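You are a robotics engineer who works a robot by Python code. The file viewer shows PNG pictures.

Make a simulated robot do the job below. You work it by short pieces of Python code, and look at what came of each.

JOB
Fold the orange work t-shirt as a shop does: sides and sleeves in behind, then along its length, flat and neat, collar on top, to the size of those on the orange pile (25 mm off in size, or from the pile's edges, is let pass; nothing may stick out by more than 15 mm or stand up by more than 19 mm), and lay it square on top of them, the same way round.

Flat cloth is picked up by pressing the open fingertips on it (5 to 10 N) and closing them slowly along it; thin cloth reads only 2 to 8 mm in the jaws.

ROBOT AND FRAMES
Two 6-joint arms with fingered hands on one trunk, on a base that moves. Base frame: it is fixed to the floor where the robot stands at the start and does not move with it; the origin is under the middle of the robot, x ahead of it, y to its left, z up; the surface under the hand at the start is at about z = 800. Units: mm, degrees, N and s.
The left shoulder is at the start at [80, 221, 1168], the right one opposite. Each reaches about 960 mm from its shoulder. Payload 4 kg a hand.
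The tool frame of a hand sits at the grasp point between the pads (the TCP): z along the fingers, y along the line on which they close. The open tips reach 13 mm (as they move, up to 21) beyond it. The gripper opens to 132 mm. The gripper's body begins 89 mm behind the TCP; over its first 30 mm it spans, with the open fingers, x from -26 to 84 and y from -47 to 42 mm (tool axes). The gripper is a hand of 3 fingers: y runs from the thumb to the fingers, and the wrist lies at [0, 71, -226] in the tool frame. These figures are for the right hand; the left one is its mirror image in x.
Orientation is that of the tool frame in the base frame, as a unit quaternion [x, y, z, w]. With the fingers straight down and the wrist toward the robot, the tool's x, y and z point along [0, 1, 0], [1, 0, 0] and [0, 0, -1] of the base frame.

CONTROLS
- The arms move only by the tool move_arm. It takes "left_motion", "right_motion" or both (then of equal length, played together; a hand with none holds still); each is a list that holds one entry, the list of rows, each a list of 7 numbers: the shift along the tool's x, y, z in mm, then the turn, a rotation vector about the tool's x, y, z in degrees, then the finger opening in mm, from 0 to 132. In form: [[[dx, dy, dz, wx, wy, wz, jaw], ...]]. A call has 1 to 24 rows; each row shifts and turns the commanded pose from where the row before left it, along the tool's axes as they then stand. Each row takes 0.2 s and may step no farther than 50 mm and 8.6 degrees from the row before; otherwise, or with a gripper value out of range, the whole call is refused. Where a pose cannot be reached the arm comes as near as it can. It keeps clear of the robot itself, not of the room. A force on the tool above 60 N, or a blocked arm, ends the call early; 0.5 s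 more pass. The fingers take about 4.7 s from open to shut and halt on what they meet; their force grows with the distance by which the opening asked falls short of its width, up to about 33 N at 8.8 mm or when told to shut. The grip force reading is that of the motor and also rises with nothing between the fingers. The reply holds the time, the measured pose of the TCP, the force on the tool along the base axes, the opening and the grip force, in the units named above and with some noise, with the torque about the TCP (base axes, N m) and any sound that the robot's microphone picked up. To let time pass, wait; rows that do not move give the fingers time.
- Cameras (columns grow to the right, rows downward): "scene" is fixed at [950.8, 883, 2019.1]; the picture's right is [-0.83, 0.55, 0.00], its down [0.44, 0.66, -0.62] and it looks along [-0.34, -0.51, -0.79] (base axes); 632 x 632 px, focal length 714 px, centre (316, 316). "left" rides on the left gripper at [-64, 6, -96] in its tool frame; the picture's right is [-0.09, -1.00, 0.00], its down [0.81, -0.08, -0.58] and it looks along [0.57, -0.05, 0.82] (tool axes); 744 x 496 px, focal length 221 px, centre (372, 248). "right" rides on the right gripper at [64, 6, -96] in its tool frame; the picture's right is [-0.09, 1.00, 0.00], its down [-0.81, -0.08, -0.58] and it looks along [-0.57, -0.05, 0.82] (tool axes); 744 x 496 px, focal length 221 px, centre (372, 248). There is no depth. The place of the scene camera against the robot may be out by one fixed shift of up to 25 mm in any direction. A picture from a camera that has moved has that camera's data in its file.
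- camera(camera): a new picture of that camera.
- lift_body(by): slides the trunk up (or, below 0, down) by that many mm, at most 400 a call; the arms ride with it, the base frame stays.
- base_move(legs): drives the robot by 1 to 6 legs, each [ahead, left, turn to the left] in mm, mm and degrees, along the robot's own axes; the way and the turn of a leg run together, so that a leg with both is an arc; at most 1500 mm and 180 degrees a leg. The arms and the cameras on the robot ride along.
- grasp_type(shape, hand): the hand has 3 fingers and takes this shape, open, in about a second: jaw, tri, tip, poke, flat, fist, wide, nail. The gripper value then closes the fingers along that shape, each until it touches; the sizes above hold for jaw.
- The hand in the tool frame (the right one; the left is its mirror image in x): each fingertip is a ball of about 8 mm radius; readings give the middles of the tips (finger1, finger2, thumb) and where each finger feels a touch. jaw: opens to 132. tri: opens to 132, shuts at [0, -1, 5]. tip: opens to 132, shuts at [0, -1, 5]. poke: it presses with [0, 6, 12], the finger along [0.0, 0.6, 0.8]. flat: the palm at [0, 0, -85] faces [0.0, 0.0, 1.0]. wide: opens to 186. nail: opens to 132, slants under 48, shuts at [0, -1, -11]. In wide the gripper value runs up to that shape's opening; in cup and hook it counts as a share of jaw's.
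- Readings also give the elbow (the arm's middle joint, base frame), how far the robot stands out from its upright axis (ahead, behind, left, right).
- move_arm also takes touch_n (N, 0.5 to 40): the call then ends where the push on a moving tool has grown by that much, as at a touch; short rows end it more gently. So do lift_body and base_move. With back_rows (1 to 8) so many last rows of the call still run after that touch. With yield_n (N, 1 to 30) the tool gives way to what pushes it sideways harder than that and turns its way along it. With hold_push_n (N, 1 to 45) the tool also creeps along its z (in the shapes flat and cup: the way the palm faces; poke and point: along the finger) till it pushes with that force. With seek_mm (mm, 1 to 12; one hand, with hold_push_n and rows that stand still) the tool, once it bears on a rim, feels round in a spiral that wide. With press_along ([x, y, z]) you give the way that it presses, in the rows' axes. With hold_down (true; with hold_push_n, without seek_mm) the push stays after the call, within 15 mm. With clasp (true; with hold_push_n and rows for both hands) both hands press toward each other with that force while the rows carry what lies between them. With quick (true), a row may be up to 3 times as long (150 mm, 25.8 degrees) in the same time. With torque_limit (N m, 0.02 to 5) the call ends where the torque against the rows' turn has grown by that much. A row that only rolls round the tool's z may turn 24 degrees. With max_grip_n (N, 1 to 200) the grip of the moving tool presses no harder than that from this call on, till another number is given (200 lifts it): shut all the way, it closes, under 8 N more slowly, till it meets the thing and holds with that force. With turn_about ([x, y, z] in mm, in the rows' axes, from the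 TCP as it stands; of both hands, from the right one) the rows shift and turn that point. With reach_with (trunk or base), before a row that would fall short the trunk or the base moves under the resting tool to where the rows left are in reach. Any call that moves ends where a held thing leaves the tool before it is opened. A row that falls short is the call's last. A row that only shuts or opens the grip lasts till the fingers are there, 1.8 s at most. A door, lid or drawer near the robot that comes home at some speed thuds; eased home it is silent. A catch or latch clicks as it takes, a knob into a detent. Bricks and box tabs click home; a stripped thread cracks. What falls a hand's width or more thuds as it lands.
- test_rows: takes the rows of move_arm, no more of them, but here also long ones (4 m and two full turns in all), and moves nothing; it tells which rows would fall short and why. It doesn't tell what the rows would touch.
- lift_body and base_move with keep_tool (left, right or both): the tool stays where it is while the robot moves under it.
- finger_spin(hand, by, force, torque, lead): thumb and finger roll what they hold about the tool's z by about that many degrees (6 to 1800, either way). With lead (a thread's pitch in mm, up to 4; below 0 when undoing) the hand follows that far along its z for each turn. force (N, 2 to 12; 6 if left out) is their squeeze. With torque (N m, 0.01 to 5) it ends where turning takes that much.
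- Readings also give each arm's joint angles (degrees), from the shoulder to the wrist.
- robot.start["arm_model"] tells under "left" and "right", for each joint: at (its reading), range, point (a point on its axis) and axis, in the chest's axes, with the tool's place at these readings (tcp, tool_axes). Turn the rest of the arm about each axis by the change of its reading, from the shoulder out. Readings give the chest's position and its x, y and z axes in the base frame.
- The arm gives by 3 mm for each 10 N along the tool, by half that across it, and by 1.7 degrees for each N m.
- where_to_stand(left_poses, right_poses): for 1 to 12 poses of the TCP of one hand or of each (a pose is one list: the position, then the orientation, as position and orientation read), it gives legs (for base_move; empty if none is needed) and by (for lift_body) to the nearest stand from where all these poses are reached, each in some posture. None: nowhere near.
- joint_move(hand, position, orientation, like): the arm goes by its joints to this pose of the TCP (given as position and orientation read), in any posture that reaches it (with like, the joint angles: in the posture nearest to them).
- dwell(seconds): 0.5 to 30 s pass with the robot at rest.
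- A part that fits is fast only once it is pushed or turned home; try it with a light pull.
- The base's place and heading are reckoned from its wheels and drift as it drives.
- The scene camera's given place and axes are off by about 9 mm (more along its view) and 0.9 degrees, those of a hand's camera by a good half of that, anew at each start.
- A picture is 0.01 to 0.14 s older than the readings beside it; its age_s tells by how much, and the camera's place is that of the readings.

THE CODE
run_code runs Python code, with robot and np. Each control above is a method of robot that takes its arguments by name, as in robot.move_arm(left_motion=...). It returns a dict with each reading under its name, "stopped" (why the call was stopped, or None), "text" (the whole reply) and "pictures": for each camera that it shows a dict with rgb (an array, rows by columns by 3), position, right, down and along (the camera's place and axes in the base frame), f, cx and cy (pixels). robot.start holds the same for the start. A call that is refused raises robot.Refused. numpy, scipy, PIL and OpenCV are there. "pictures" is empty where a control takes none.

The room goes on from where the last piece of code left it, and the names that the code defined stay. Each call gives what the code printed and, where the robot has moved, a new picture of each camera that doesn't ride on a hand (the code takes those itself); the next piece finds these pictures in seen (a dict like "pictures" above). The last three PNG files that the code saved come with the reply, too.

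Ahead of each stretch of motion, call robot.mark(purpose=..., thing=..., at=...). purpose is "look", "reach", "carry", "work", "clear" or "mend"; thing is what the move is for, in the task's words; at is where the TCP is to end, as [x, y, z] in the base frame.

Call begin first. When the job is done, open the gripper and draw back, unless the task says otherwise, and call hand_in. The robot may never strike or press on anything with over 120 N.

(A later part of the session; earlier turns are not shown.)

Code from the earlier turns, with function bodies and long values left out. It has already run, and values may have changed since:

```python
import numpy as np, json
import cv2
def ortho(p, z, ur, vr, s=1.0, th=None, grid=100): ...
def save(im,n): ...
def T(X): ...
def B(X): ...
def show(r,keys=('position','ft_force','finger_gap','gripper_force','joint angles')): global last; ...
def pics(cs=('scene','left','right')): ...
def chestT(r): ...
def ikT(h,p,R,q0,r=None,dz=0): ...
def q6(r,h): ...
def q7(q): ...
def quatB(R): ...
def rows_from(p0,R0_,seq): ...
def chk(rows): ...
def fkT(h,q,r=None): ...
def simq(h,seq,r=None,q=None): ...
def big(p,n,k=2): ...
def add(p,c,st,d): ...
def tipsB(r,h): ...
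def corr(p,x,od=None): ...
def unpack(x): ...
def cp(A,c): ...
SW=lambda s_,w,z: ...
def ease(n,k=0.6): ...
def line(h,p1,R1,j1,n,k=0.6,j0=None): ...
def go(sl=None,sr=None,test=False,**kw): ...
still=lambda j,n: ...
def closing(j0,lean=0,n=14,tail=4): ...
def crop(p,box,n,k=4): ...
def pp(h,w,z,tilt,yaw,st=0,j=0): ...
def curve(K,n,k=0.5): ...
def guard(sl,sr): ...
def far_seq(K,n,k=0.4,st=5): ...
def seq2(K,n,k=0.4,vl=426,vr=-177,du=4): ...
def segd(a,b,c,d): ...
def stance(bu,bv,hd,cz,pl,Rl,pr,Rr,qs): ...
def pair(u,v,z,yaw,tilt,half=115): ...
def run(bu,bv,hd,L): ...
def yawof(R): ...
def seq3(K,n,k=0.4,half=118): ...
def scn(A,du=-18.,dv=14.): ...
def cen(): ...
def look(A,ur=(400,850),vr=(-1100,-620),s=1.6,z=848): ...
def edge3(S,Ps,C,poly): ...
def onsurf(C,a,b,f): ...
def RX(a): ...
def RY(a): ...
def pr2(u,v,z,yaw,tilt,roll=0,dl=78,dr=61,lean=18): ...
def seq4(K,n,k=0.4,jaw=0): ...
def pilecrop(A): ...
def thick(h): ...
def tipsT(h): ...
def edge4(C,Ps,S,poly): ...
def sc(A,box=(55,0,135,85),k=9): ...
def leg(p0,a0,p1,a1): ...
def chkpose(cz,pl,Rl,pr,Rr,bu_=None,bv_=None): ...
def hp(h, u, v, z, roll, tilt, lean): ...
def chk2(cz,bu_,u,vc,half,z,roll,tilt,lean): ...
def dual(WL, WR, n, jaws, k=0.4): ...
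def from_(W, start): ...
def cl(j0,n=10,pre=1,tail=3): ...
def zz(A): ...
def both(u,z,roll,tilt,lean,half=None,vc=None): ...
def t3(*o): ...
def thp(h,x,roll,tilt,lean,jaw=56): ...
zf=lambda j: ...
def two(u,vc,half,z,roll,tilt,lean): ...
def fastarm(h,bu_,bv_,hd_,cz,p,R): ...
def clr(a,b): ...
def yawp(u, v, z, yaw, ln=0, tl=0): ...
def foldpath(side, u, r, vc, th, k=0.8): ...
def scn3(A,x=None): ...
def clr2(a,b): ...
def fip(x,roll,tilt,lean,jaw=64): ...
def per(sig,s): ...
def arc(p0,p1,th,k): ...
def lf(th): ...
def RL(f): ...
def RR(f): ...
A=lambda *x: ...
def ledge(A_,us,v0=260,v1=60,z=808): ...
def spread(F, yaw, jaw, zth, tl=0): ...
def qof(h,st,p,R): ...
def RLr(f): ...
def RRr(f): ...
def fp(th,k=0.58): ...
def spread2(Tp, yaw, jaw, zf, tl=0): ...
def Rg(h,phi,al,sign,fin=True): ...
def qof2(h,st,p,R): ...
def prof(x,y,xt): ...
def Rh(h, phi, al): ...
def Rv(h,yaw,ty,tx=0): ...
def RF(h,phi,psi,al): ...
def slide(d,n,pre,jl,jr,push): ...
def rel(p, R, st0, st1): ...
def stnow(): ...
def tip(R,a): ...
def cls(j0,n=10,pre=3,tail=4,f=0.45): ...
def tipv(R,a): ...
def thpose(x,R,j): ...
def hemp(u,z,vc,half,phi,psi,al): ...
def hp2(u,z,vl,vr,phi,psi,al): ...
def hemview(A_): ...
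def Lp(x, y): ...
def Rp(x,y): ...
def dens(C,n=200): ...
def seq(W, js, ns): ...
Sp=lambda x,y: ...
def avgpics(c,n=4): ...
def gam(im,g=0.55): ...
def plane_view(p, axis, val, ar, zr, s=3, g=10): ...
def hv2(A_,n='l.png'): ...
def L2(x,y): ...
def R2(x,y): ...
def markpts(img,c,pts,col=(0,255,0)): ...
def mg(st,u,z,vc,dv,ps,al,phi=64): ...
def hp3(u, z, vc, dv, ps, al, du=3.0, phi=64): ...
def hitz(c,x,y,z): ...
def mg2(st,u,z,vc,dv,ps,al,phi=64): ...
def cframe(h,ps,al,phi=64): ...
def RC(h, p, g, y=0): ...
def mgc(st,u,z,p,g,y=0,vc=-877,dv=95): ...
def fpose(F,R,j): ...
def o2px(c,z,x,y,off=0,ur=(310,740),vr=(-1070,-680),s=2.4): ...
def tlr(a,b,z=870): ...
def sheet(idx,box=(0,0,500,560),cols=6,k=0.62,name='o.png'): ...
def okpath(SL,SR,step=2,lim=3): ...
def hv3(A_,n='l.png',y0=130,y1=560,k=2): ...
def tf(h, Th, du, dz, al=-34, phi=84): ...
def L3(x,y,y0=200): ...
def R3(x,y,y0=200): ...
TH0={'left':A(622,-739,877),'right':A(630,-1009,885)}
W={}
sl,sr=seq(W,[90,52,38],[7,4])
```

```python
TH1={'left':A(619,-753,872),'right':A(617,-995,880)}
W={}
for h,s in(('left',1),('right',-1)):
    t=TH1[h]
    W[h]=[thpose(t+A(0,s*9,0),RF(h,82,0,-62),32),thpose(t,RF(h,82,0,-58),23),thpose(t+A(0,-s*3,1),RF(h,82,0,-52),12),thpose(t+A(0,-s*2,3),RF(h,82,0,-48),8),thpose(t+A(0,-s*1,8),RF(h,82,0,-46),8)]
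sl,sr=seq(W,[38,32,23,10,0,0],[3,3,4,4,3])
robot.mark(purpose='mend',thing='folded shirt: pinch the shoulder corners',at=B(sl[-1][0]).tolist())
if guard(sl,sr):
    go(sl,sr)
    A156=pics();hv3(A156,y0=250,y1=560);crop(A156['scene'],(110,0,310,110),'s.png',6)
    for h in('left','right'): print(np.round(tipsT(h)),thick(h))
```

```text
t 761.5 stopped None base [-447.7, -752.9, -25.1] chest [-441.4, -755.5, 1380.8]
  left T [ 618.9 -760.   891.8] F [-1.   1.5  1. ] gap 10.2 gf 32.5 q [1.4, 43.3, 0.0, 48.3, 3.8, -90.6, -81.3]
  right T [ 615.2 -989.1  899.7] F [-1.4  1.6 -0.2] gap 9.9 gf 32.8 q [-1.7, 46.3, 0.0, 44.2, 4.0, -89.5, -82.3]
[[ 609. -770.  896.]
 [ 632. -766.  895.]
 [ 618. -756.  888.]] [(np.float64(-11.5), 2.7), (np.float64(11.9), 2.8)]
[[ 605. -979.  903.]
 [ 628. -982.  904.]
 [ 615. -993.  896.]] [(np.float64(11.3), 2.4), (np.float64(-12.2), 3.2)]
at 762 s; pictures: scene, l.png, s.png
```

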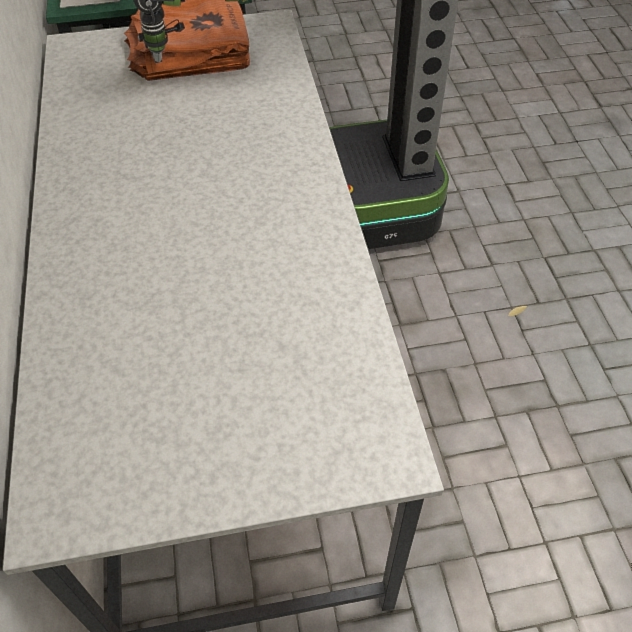

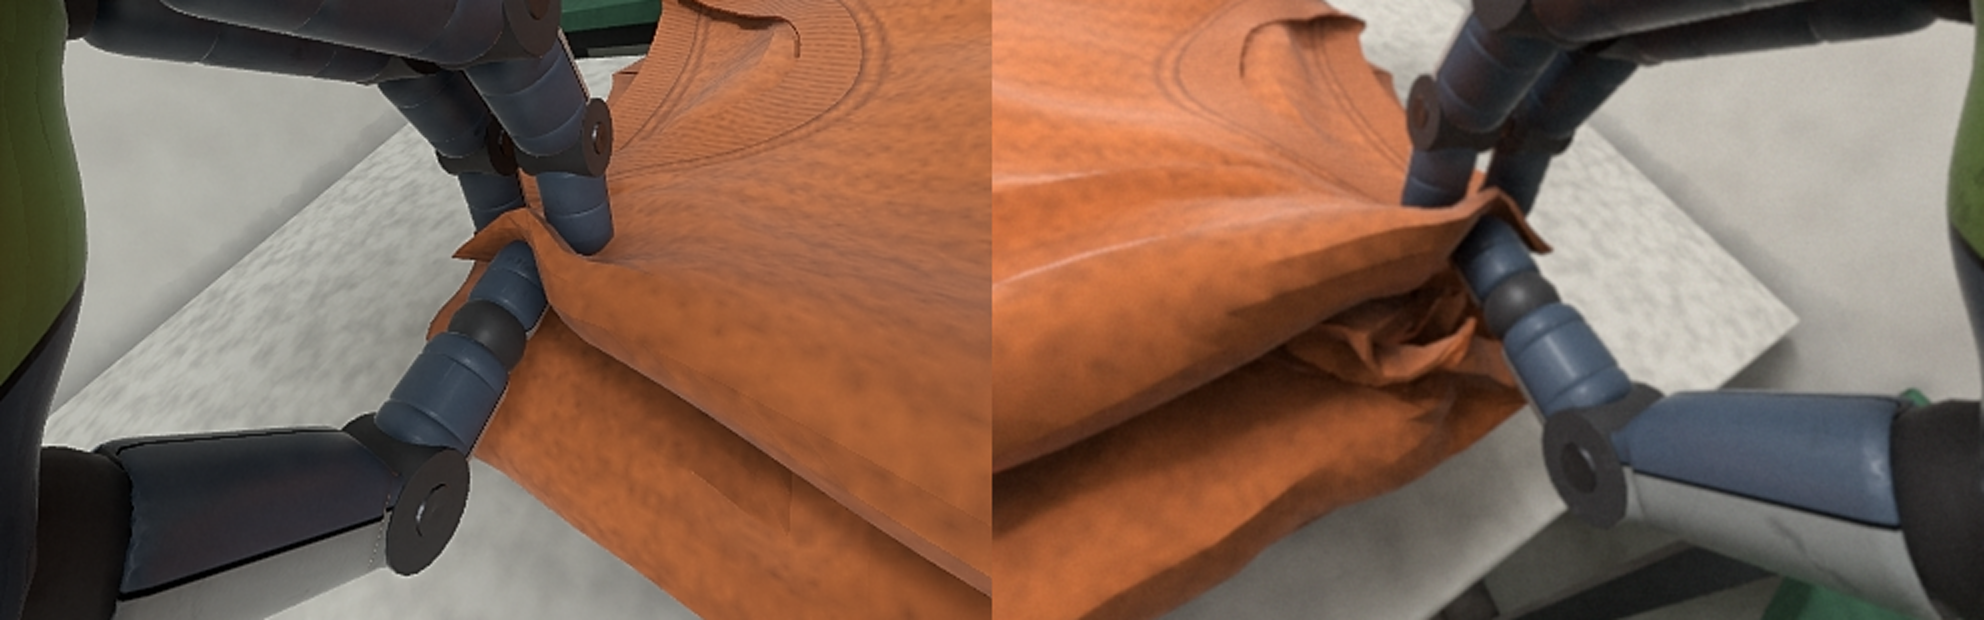

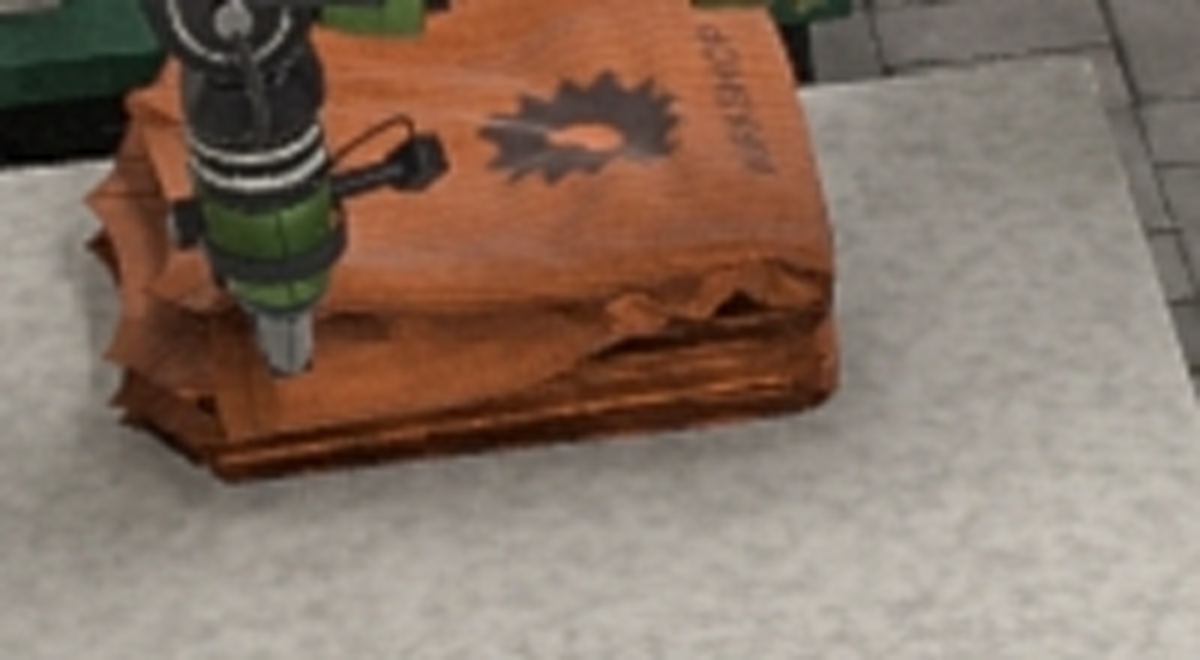

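```python
st=stnow()
def sp(u,z,dv,ps,al,phi=80,vc=-875): return {h:(A(u+s*1.5,vc+s*dv,z),RF(h,phi,ps,al)) for h,s in(('left',1),('right',-1))}
def mk(wps,n,jaws,k=0.4): return dual([w['left'] for w in wps],[w['right'] for w in wps],n,jaws,k=k)
sl,sr=mk([sp(606,935,117,-8,-42),sp(565,968,119,-18,-38),sp(520,962,119,-20,-36)],14,0)
robot.mark(purpose='mend',thing='folded shirt: draw the shoulders back off the hem',at=B(sl[-1][0]).tolist())
if okpath(sl,sr,3) and guard(sl,sr):
    go(sl,sr)
    A157=pics();hv3(A157,y0=200,y1=640);crop(A157['scene'],(110,0,310,110),'s.png',6)
```

```text
[26, 23, 21, 23, 23, 23] [27, 24, 23, 24, 24, 24]
t 765.1 stopped None base [-447.7, -752.9, -25.1] chest [-442.9, -754.9, 1380.8]
  left T [ 521.3 -756.2  962.2] F [-0.6  1.5  0.2] gap 9.9 gf 32.7 q [6.1, 14.9, 0.0, 99.2, 15.6, -92.4, -83.1]
  right T [ 518.5 -993.8  962.7] F [-0.8  0.6  0.7] gap 9.9 gf 32.9 q [3.0, 16.6, 0.0, 96.9, 15.6, -91.8, -83.8]
at 766 s; pictures: scene, l.png, s.png
```

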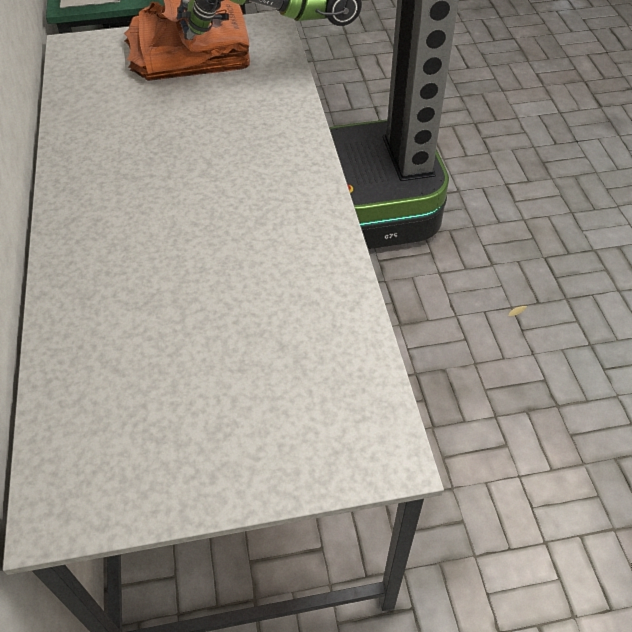

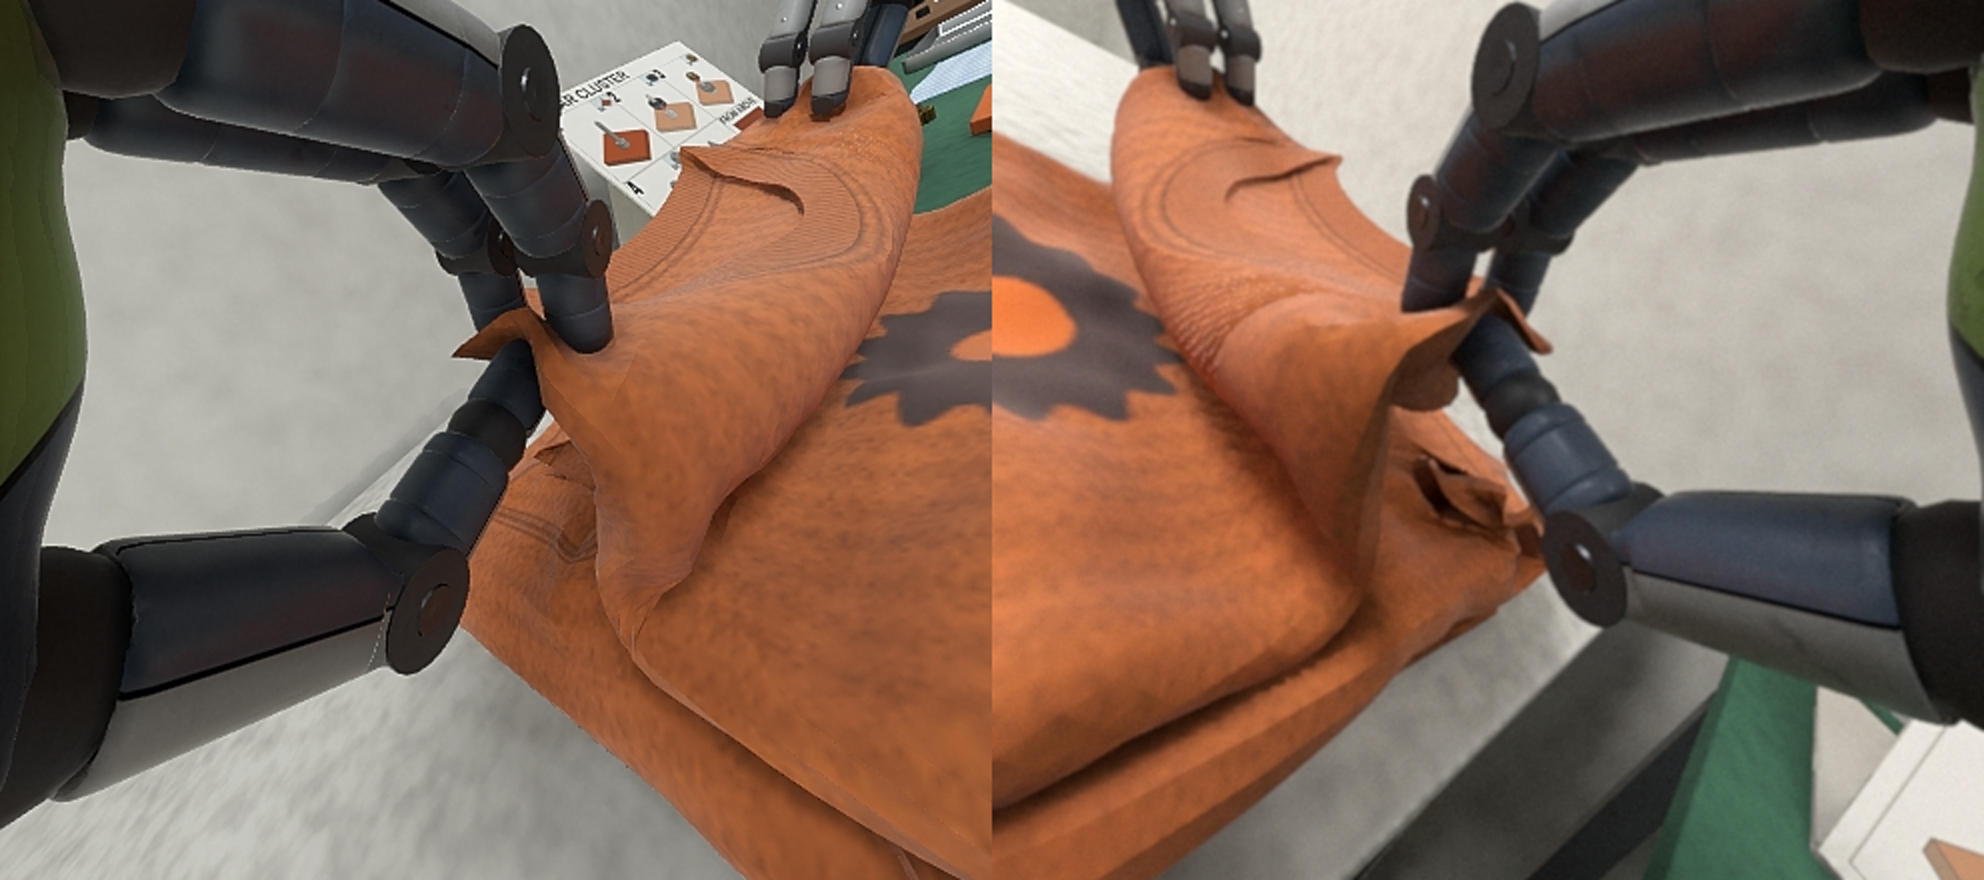

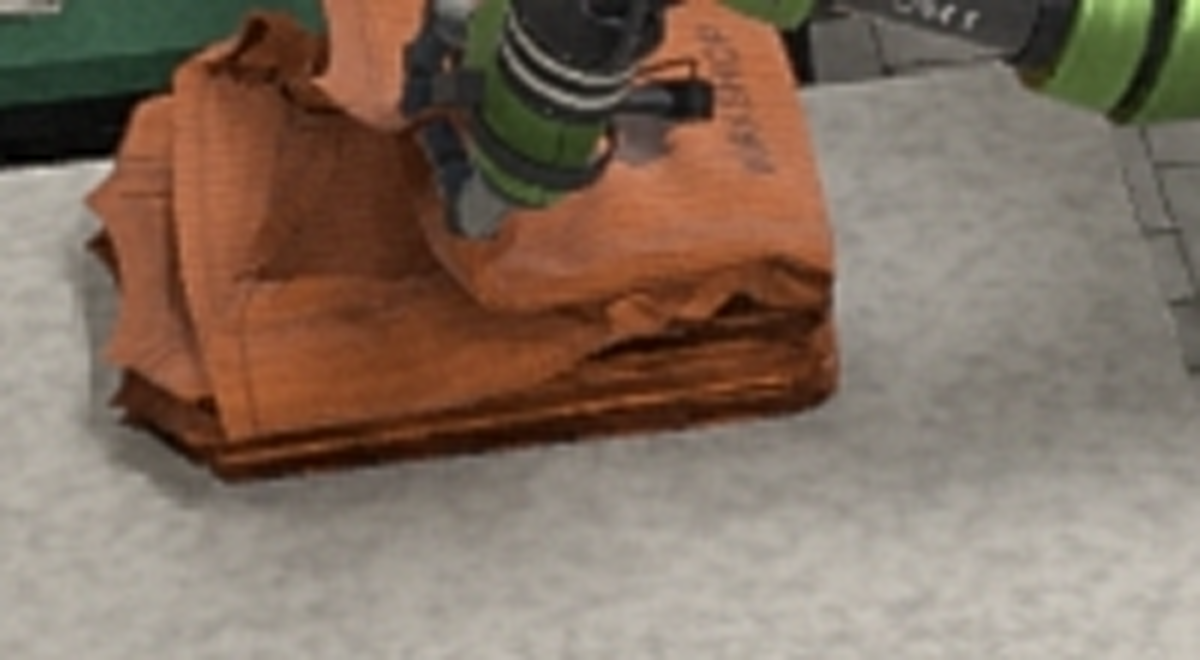

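```python
a=sp(492,948,119,-12,-36);b=sp(478,928,119,-4,-36)
W={}
for h,s in(('left',1),('right',-1)):
    p,R=b[h];th=p+R@A(0,-13.5,4.2)
    W[h]=[a[h],b[h],thpose(th+A(0,0,-3),R,28),thpose(th+A(0,s*34,-3),R,50),(A(560,-874+s*180,975),RF(h,75,0,-42)),(A(655,-874+s*150,985),RF(h,66,0,-46))]
sl,sr=seq(W,[0,0,2,28,50,70,90],[3,3,4,4,5,5])
robot.mark(purpose='mend',thing='folded shirt: park the shoulders, go to the hem corners',at=B(sl[-1][0]).tolist())
if okpath(sl,sr,3) and guard(sl,sr):
    go(sl,sr)
    A158=pics()
    cl_,cr_=cp(A158,'left'),cp(A158,'right');print(T(cl_['position']),T(cr_['position']))
    hv3(A158,y0=270,y1=700)
    save(np.hstack([ortho(cl_,865,(450,740),(-1070,-680),2.4,grid=50),ortho(cr_,865,(450,740),(-1070,-680),2.4,grid=50)]),'o.png');crop(A158['scene'],(110,0,310,110),'s.png',6)
```

```text
[20, 14, 11, 10, 9, 5, 5, 9, 14] [21, 15, 11, 11, 9, 6, 6, 11, 17]
t 771.1 stopped None base [-447.7, -752.9, -25.1] chest [-441.2, -755.6, 1380.8]
  left T [ 654.8 -723.4  985.4] F [-1.3  2.4  1.5] gap 90.6 gf 0.1 q [3.9, 46.0, 0.0, 59.1, 3.6, -103.4, -66.9]
  right T [  654.8 -1023.4   984.4] F [-1.1  1.1  0.1] gap 91.0 gf 0.1 q [0.6, 49.2, 0.0, 52.8, 3.7, -100.1, -68.0]
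[ 578.3 -688.4 1061.9] [  570.  -1055.4  1056.2]
at 771 s; pictures: scene, l.png, o.png, s.png
```

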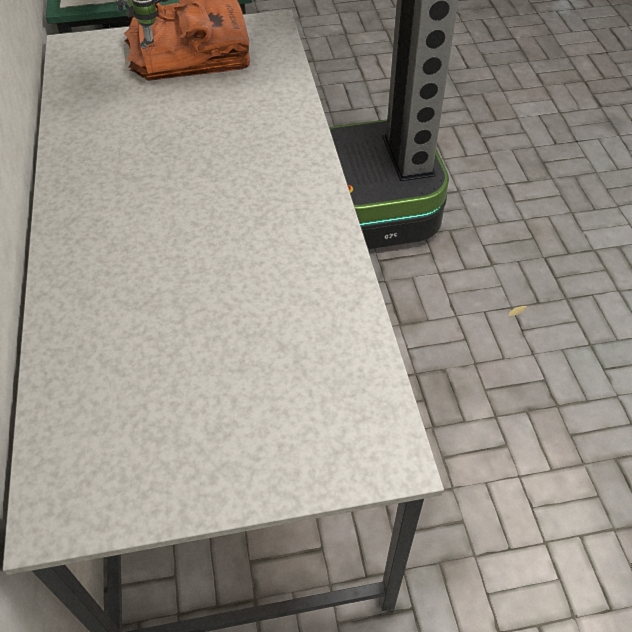

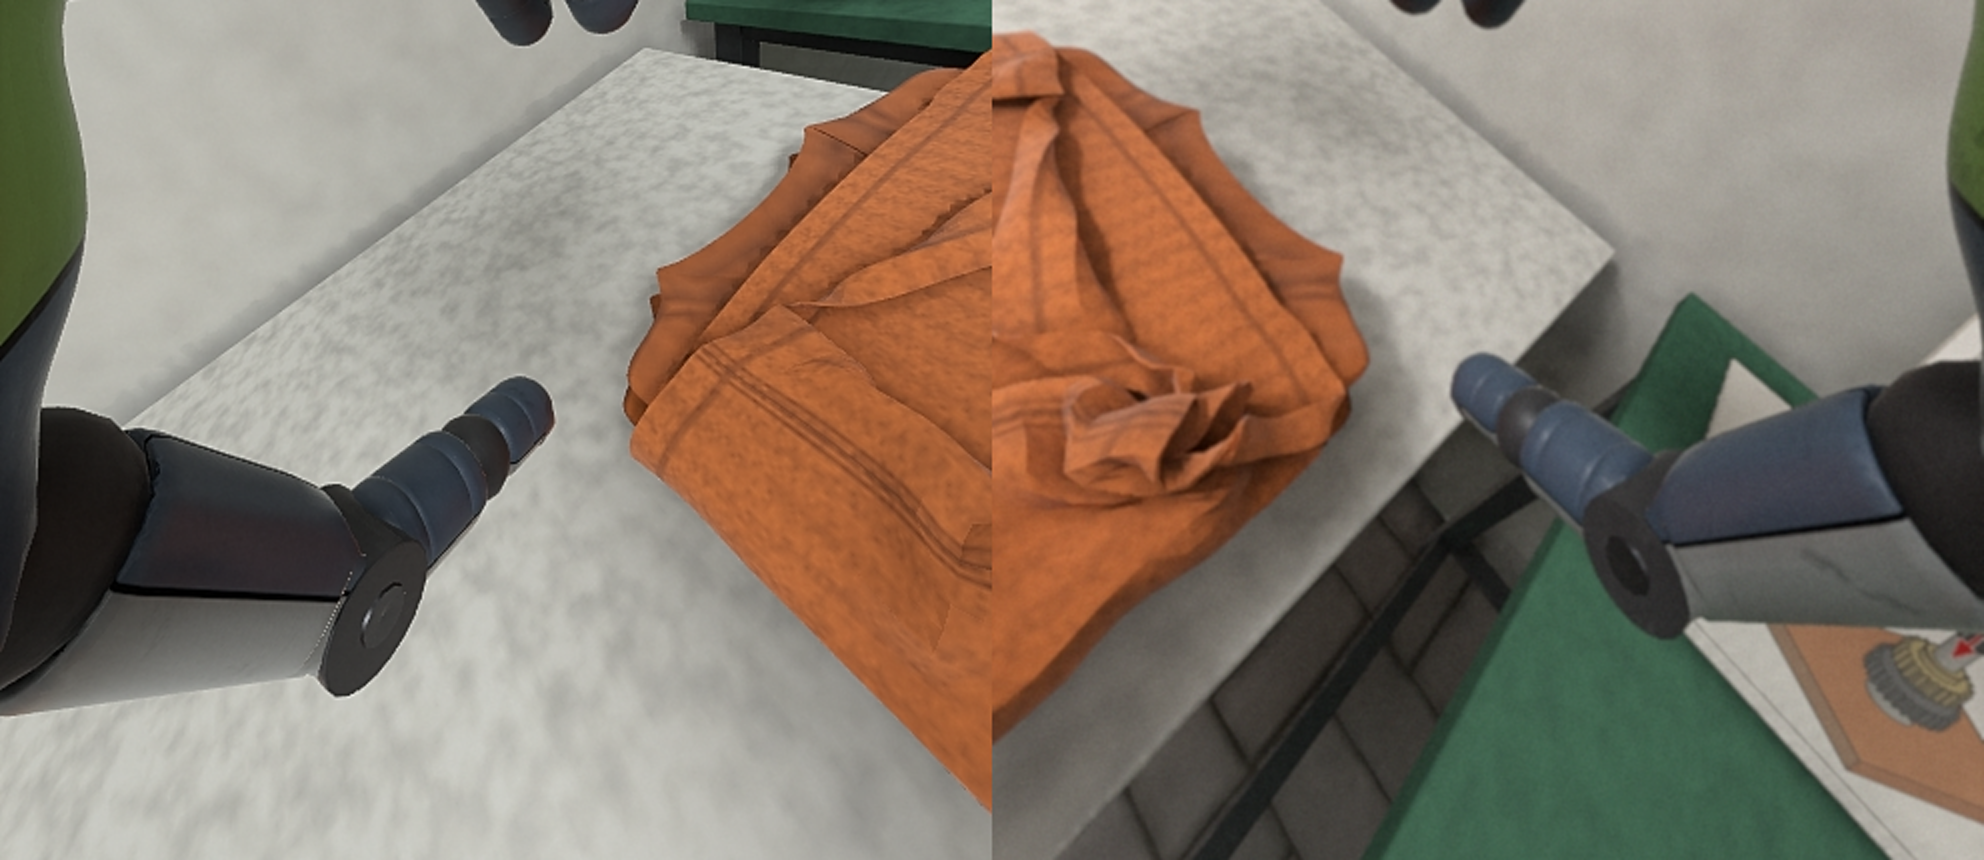

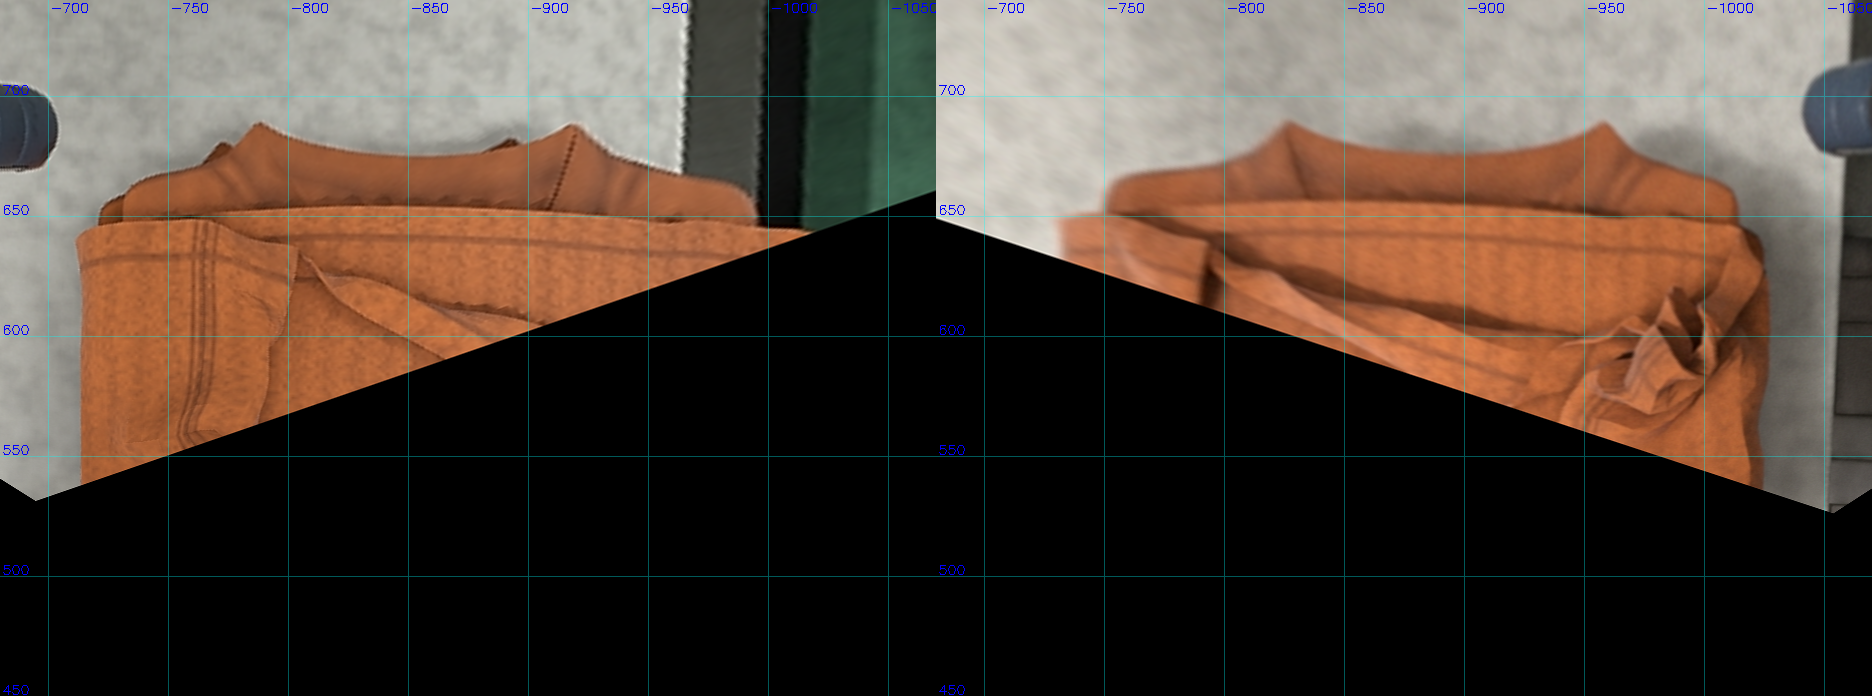

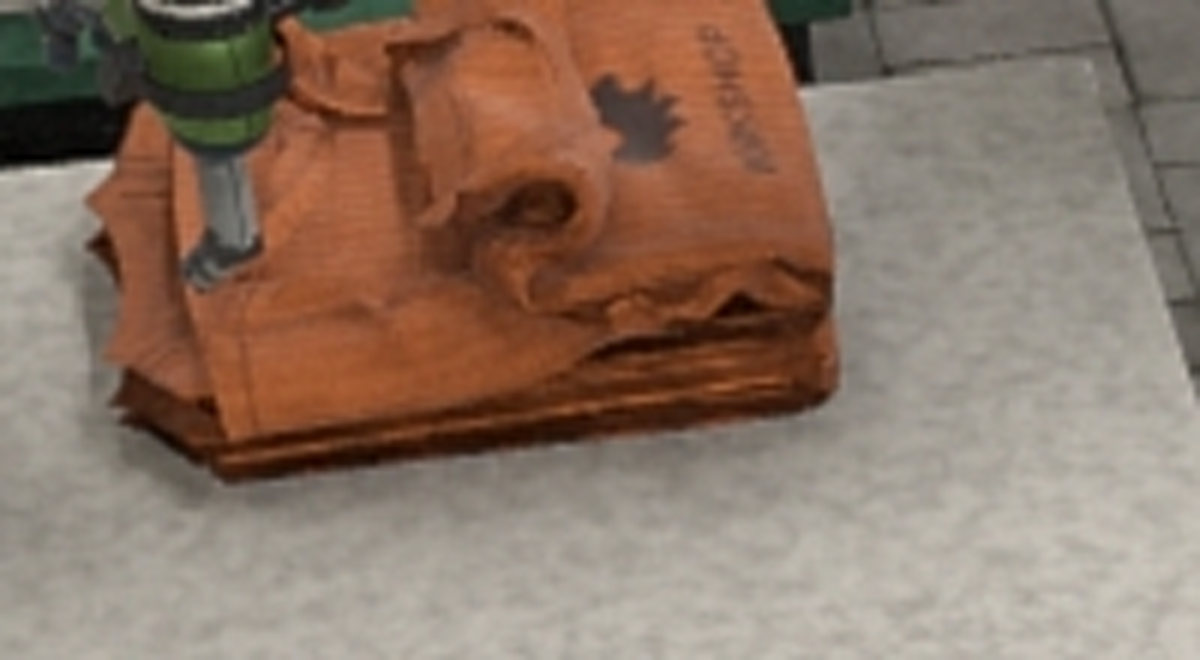

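```python
ir=avgpics('right',5)
b=np.rot90(gam(ir,0.8),1)[400:560,0:200]
b=cv2.resize(b,None,fx=8,fy=8,interpolation=cv2.INTER_CUBIC);b=cv2.addWeighted(b,1.8,cv2.GaussianBlur(b,(0,0),9),-0.8,0)
save(b,'r.png')
cs_=scn3(A158)
save(np.hstack([ortho(cs_,868,(400,720),(-1080,-680),2.4,grid=50),ortho(scn3(A157),868,(400,720),(-1080,-680),2.4,grid=50)]),'o.png')
```

```text
at 771 s; pictures: r.png, o.png
```

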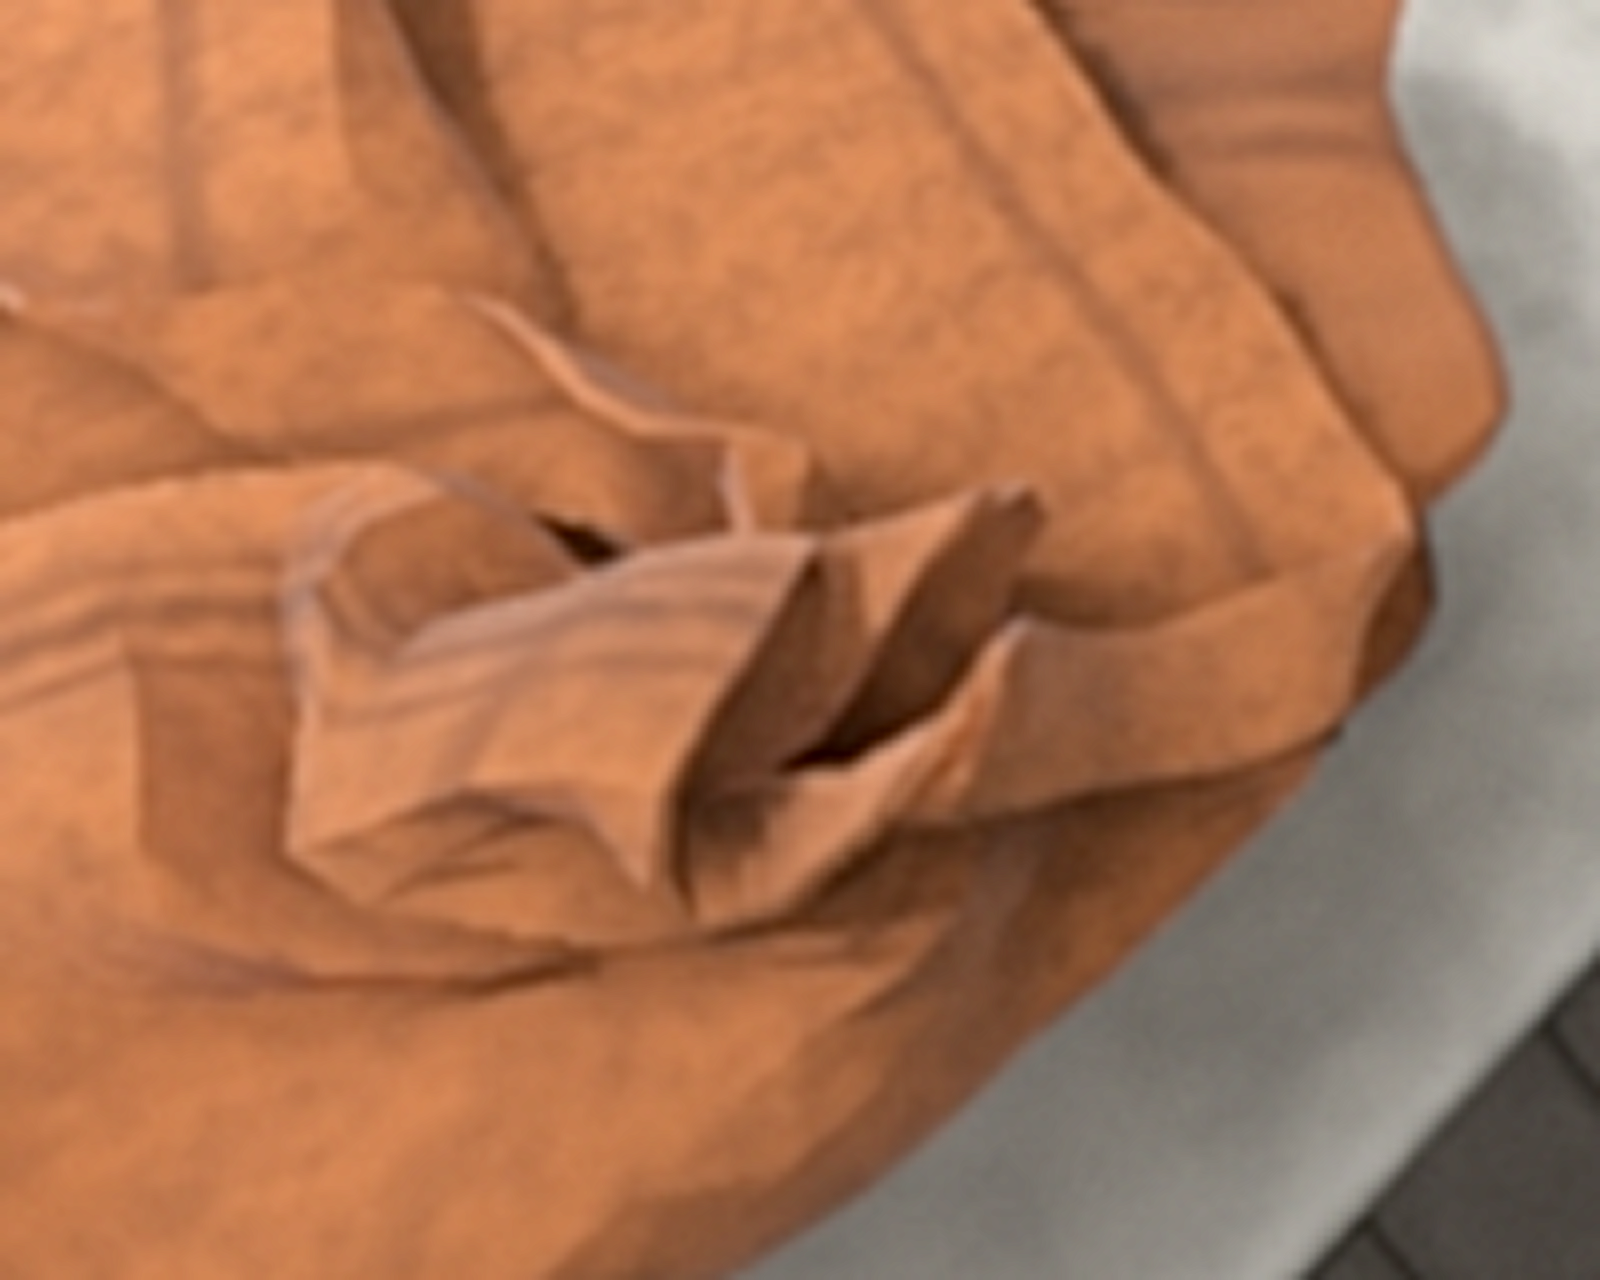

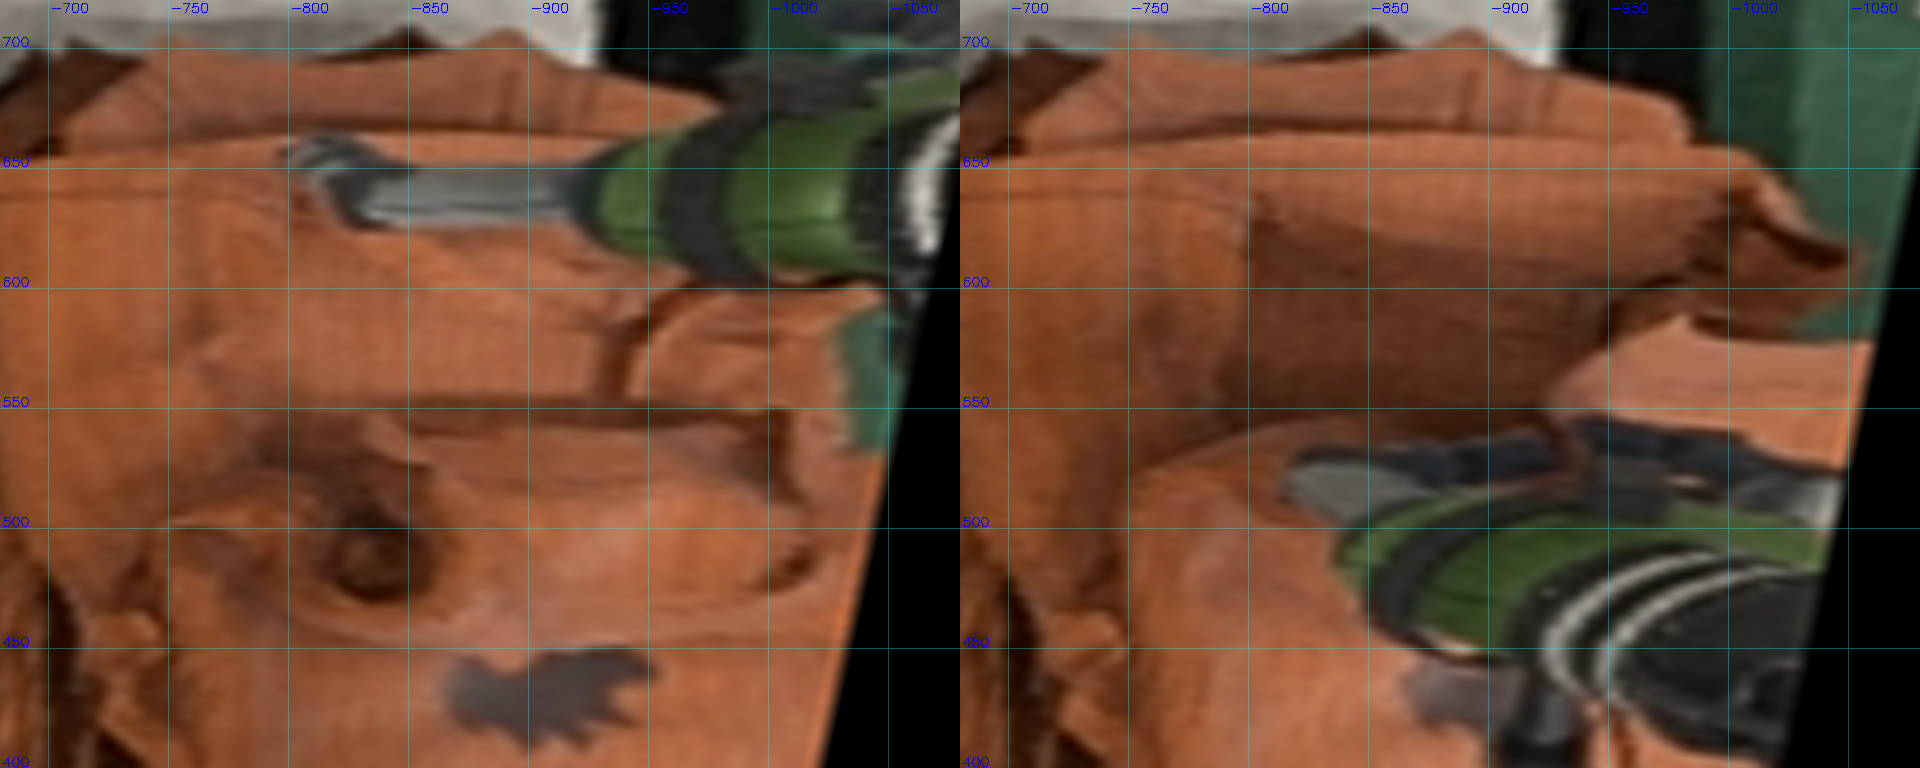

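```python
Rr=RF('right',48,0,-68)
W={'right':[(A(600,-1022,945),RF('right',55,0,-58)),(A(562,-1010,897),Rr),(A(570,-1000,882),Rr),(A(604,-970,880),Rr),(A(645,-930,878),Rr),(A(668,-906,880),RF('right',48,0,-62))]}
_,sr1=seq({'right':W['right'][:2]},[90,40,10],[8,6])
robot.mark(purpose='mend',thing='folded shirt: stroke the right hem flap flat',at=B(W['right'][-1][0]).tolist())
if okpath(None,sr1,3) and guard(None,sr1):
    go(None,sr1)
    _,sr=seq({'right':W['right'][2:]+[(A(668,-900,930),RF('right',62,0,-54))]},[10,8,8,8,8,34],[3,4,5,3,5])
    if okpath(None,sr,3) and guard(None,sr):
        go(None,sr,touch_n=6)
        A159=pics();cl_,cr_=cp(A159,'left'),cp(A159,'right')
        hv3(A159,y0=230,y1=700);crop(A159['scene'],(110,0,310,110),'s.png',6)
```

```text
[] [15, 10, 7, 4, 2, 1]
at 771 s; pictures: none, as the robot has not moved
```

```python
Rr=RF('right',50,-8,-66)
W=[(A(600,-1022,945),RF('right',55,-5,-56)),(A(560,-1010,897),Rr),(A(568,-1000,882),Rr),(A(604,-970,880),Rr),(A(645,-930,878),Rr),(A(668,-906,880),RF('right',50,-8,-60)),(A(668,-905,935),RF('right',66,-3,-50))]
print([qof2('right',st,*w)[0] for w in W],(W[2][0]+Rr@A(64,6,-96)).round())
_,sr1=seq({'right':W[:2]},[90,45,10],[9,7])
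if okpath(None,sr1,3) and guard(None,sr1):
    go(None,sr1)
    _,sr=seq({'right':W[2:]},[10,8,8,8,8,34],[3,4,5,3,5])
    if okpath(None,sr,3) and guard(None,sr):
        go(None,sr,touch_n=6)
        A159=pics();cl_,cr_=cp(A159,'left'),cp(A159,'right')
        hv3(A159,y0=230,y1=700);crop(A159['scene'],(110,0,310,110),'s.png',6)
```

```text
[9, 7, 10, 15, 26, 8, 25] [ 486. -985.  961.]
[] [16, 12, 10, 9, 7, 7, 7]
t 774.9 stopped None base [-447.7, -752.9, -25.1] chest [-441.7, -755.1, 1380.8]
  left T [ 654.8 -723.3  985.2] F [-1.   1.9  1.2] gap 90.6 gf 0.0 q [3.9, 46.1, 0.0, 58.9, 3.5, -103.3, -66.9]
  right T [  559.6 -1009.7   897.2] F [0.  1.  0.1] gap 10.1 gf 0.0 q [-8.1, 29.0, 0.0, 77.1, -12.3, -109.5, -47.1]
[] [8, 11, 15, 21, 18, 8, 22, 25]
t 778.5 stopped stopped in row 7 (right hand): the force on the tool changed by as much as was asked; the commanded pose now lies on the row's line, as far along as the tool got base [-447.7, -752.9, -25.1] chest [-441.5, -754.9, 1380.8]
  left T [ 654.7 -722.9  985.3] F [-1.2  2.   1.5] gap 90.6 gf 0.1 q [3.9, 46.1, 0.0, 58.9, 3.5, -103.3, -66.9]
  right T [ 595.7 -976.2  882.3] F [0.5 1.4 2.1] gap 7.8 gf 0.0 q [-11.1, 35.4, 0.0, 63.8, -12.0, -102.8, -42.2]
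at 779 s; pictures: scene, l.png, s.png
```

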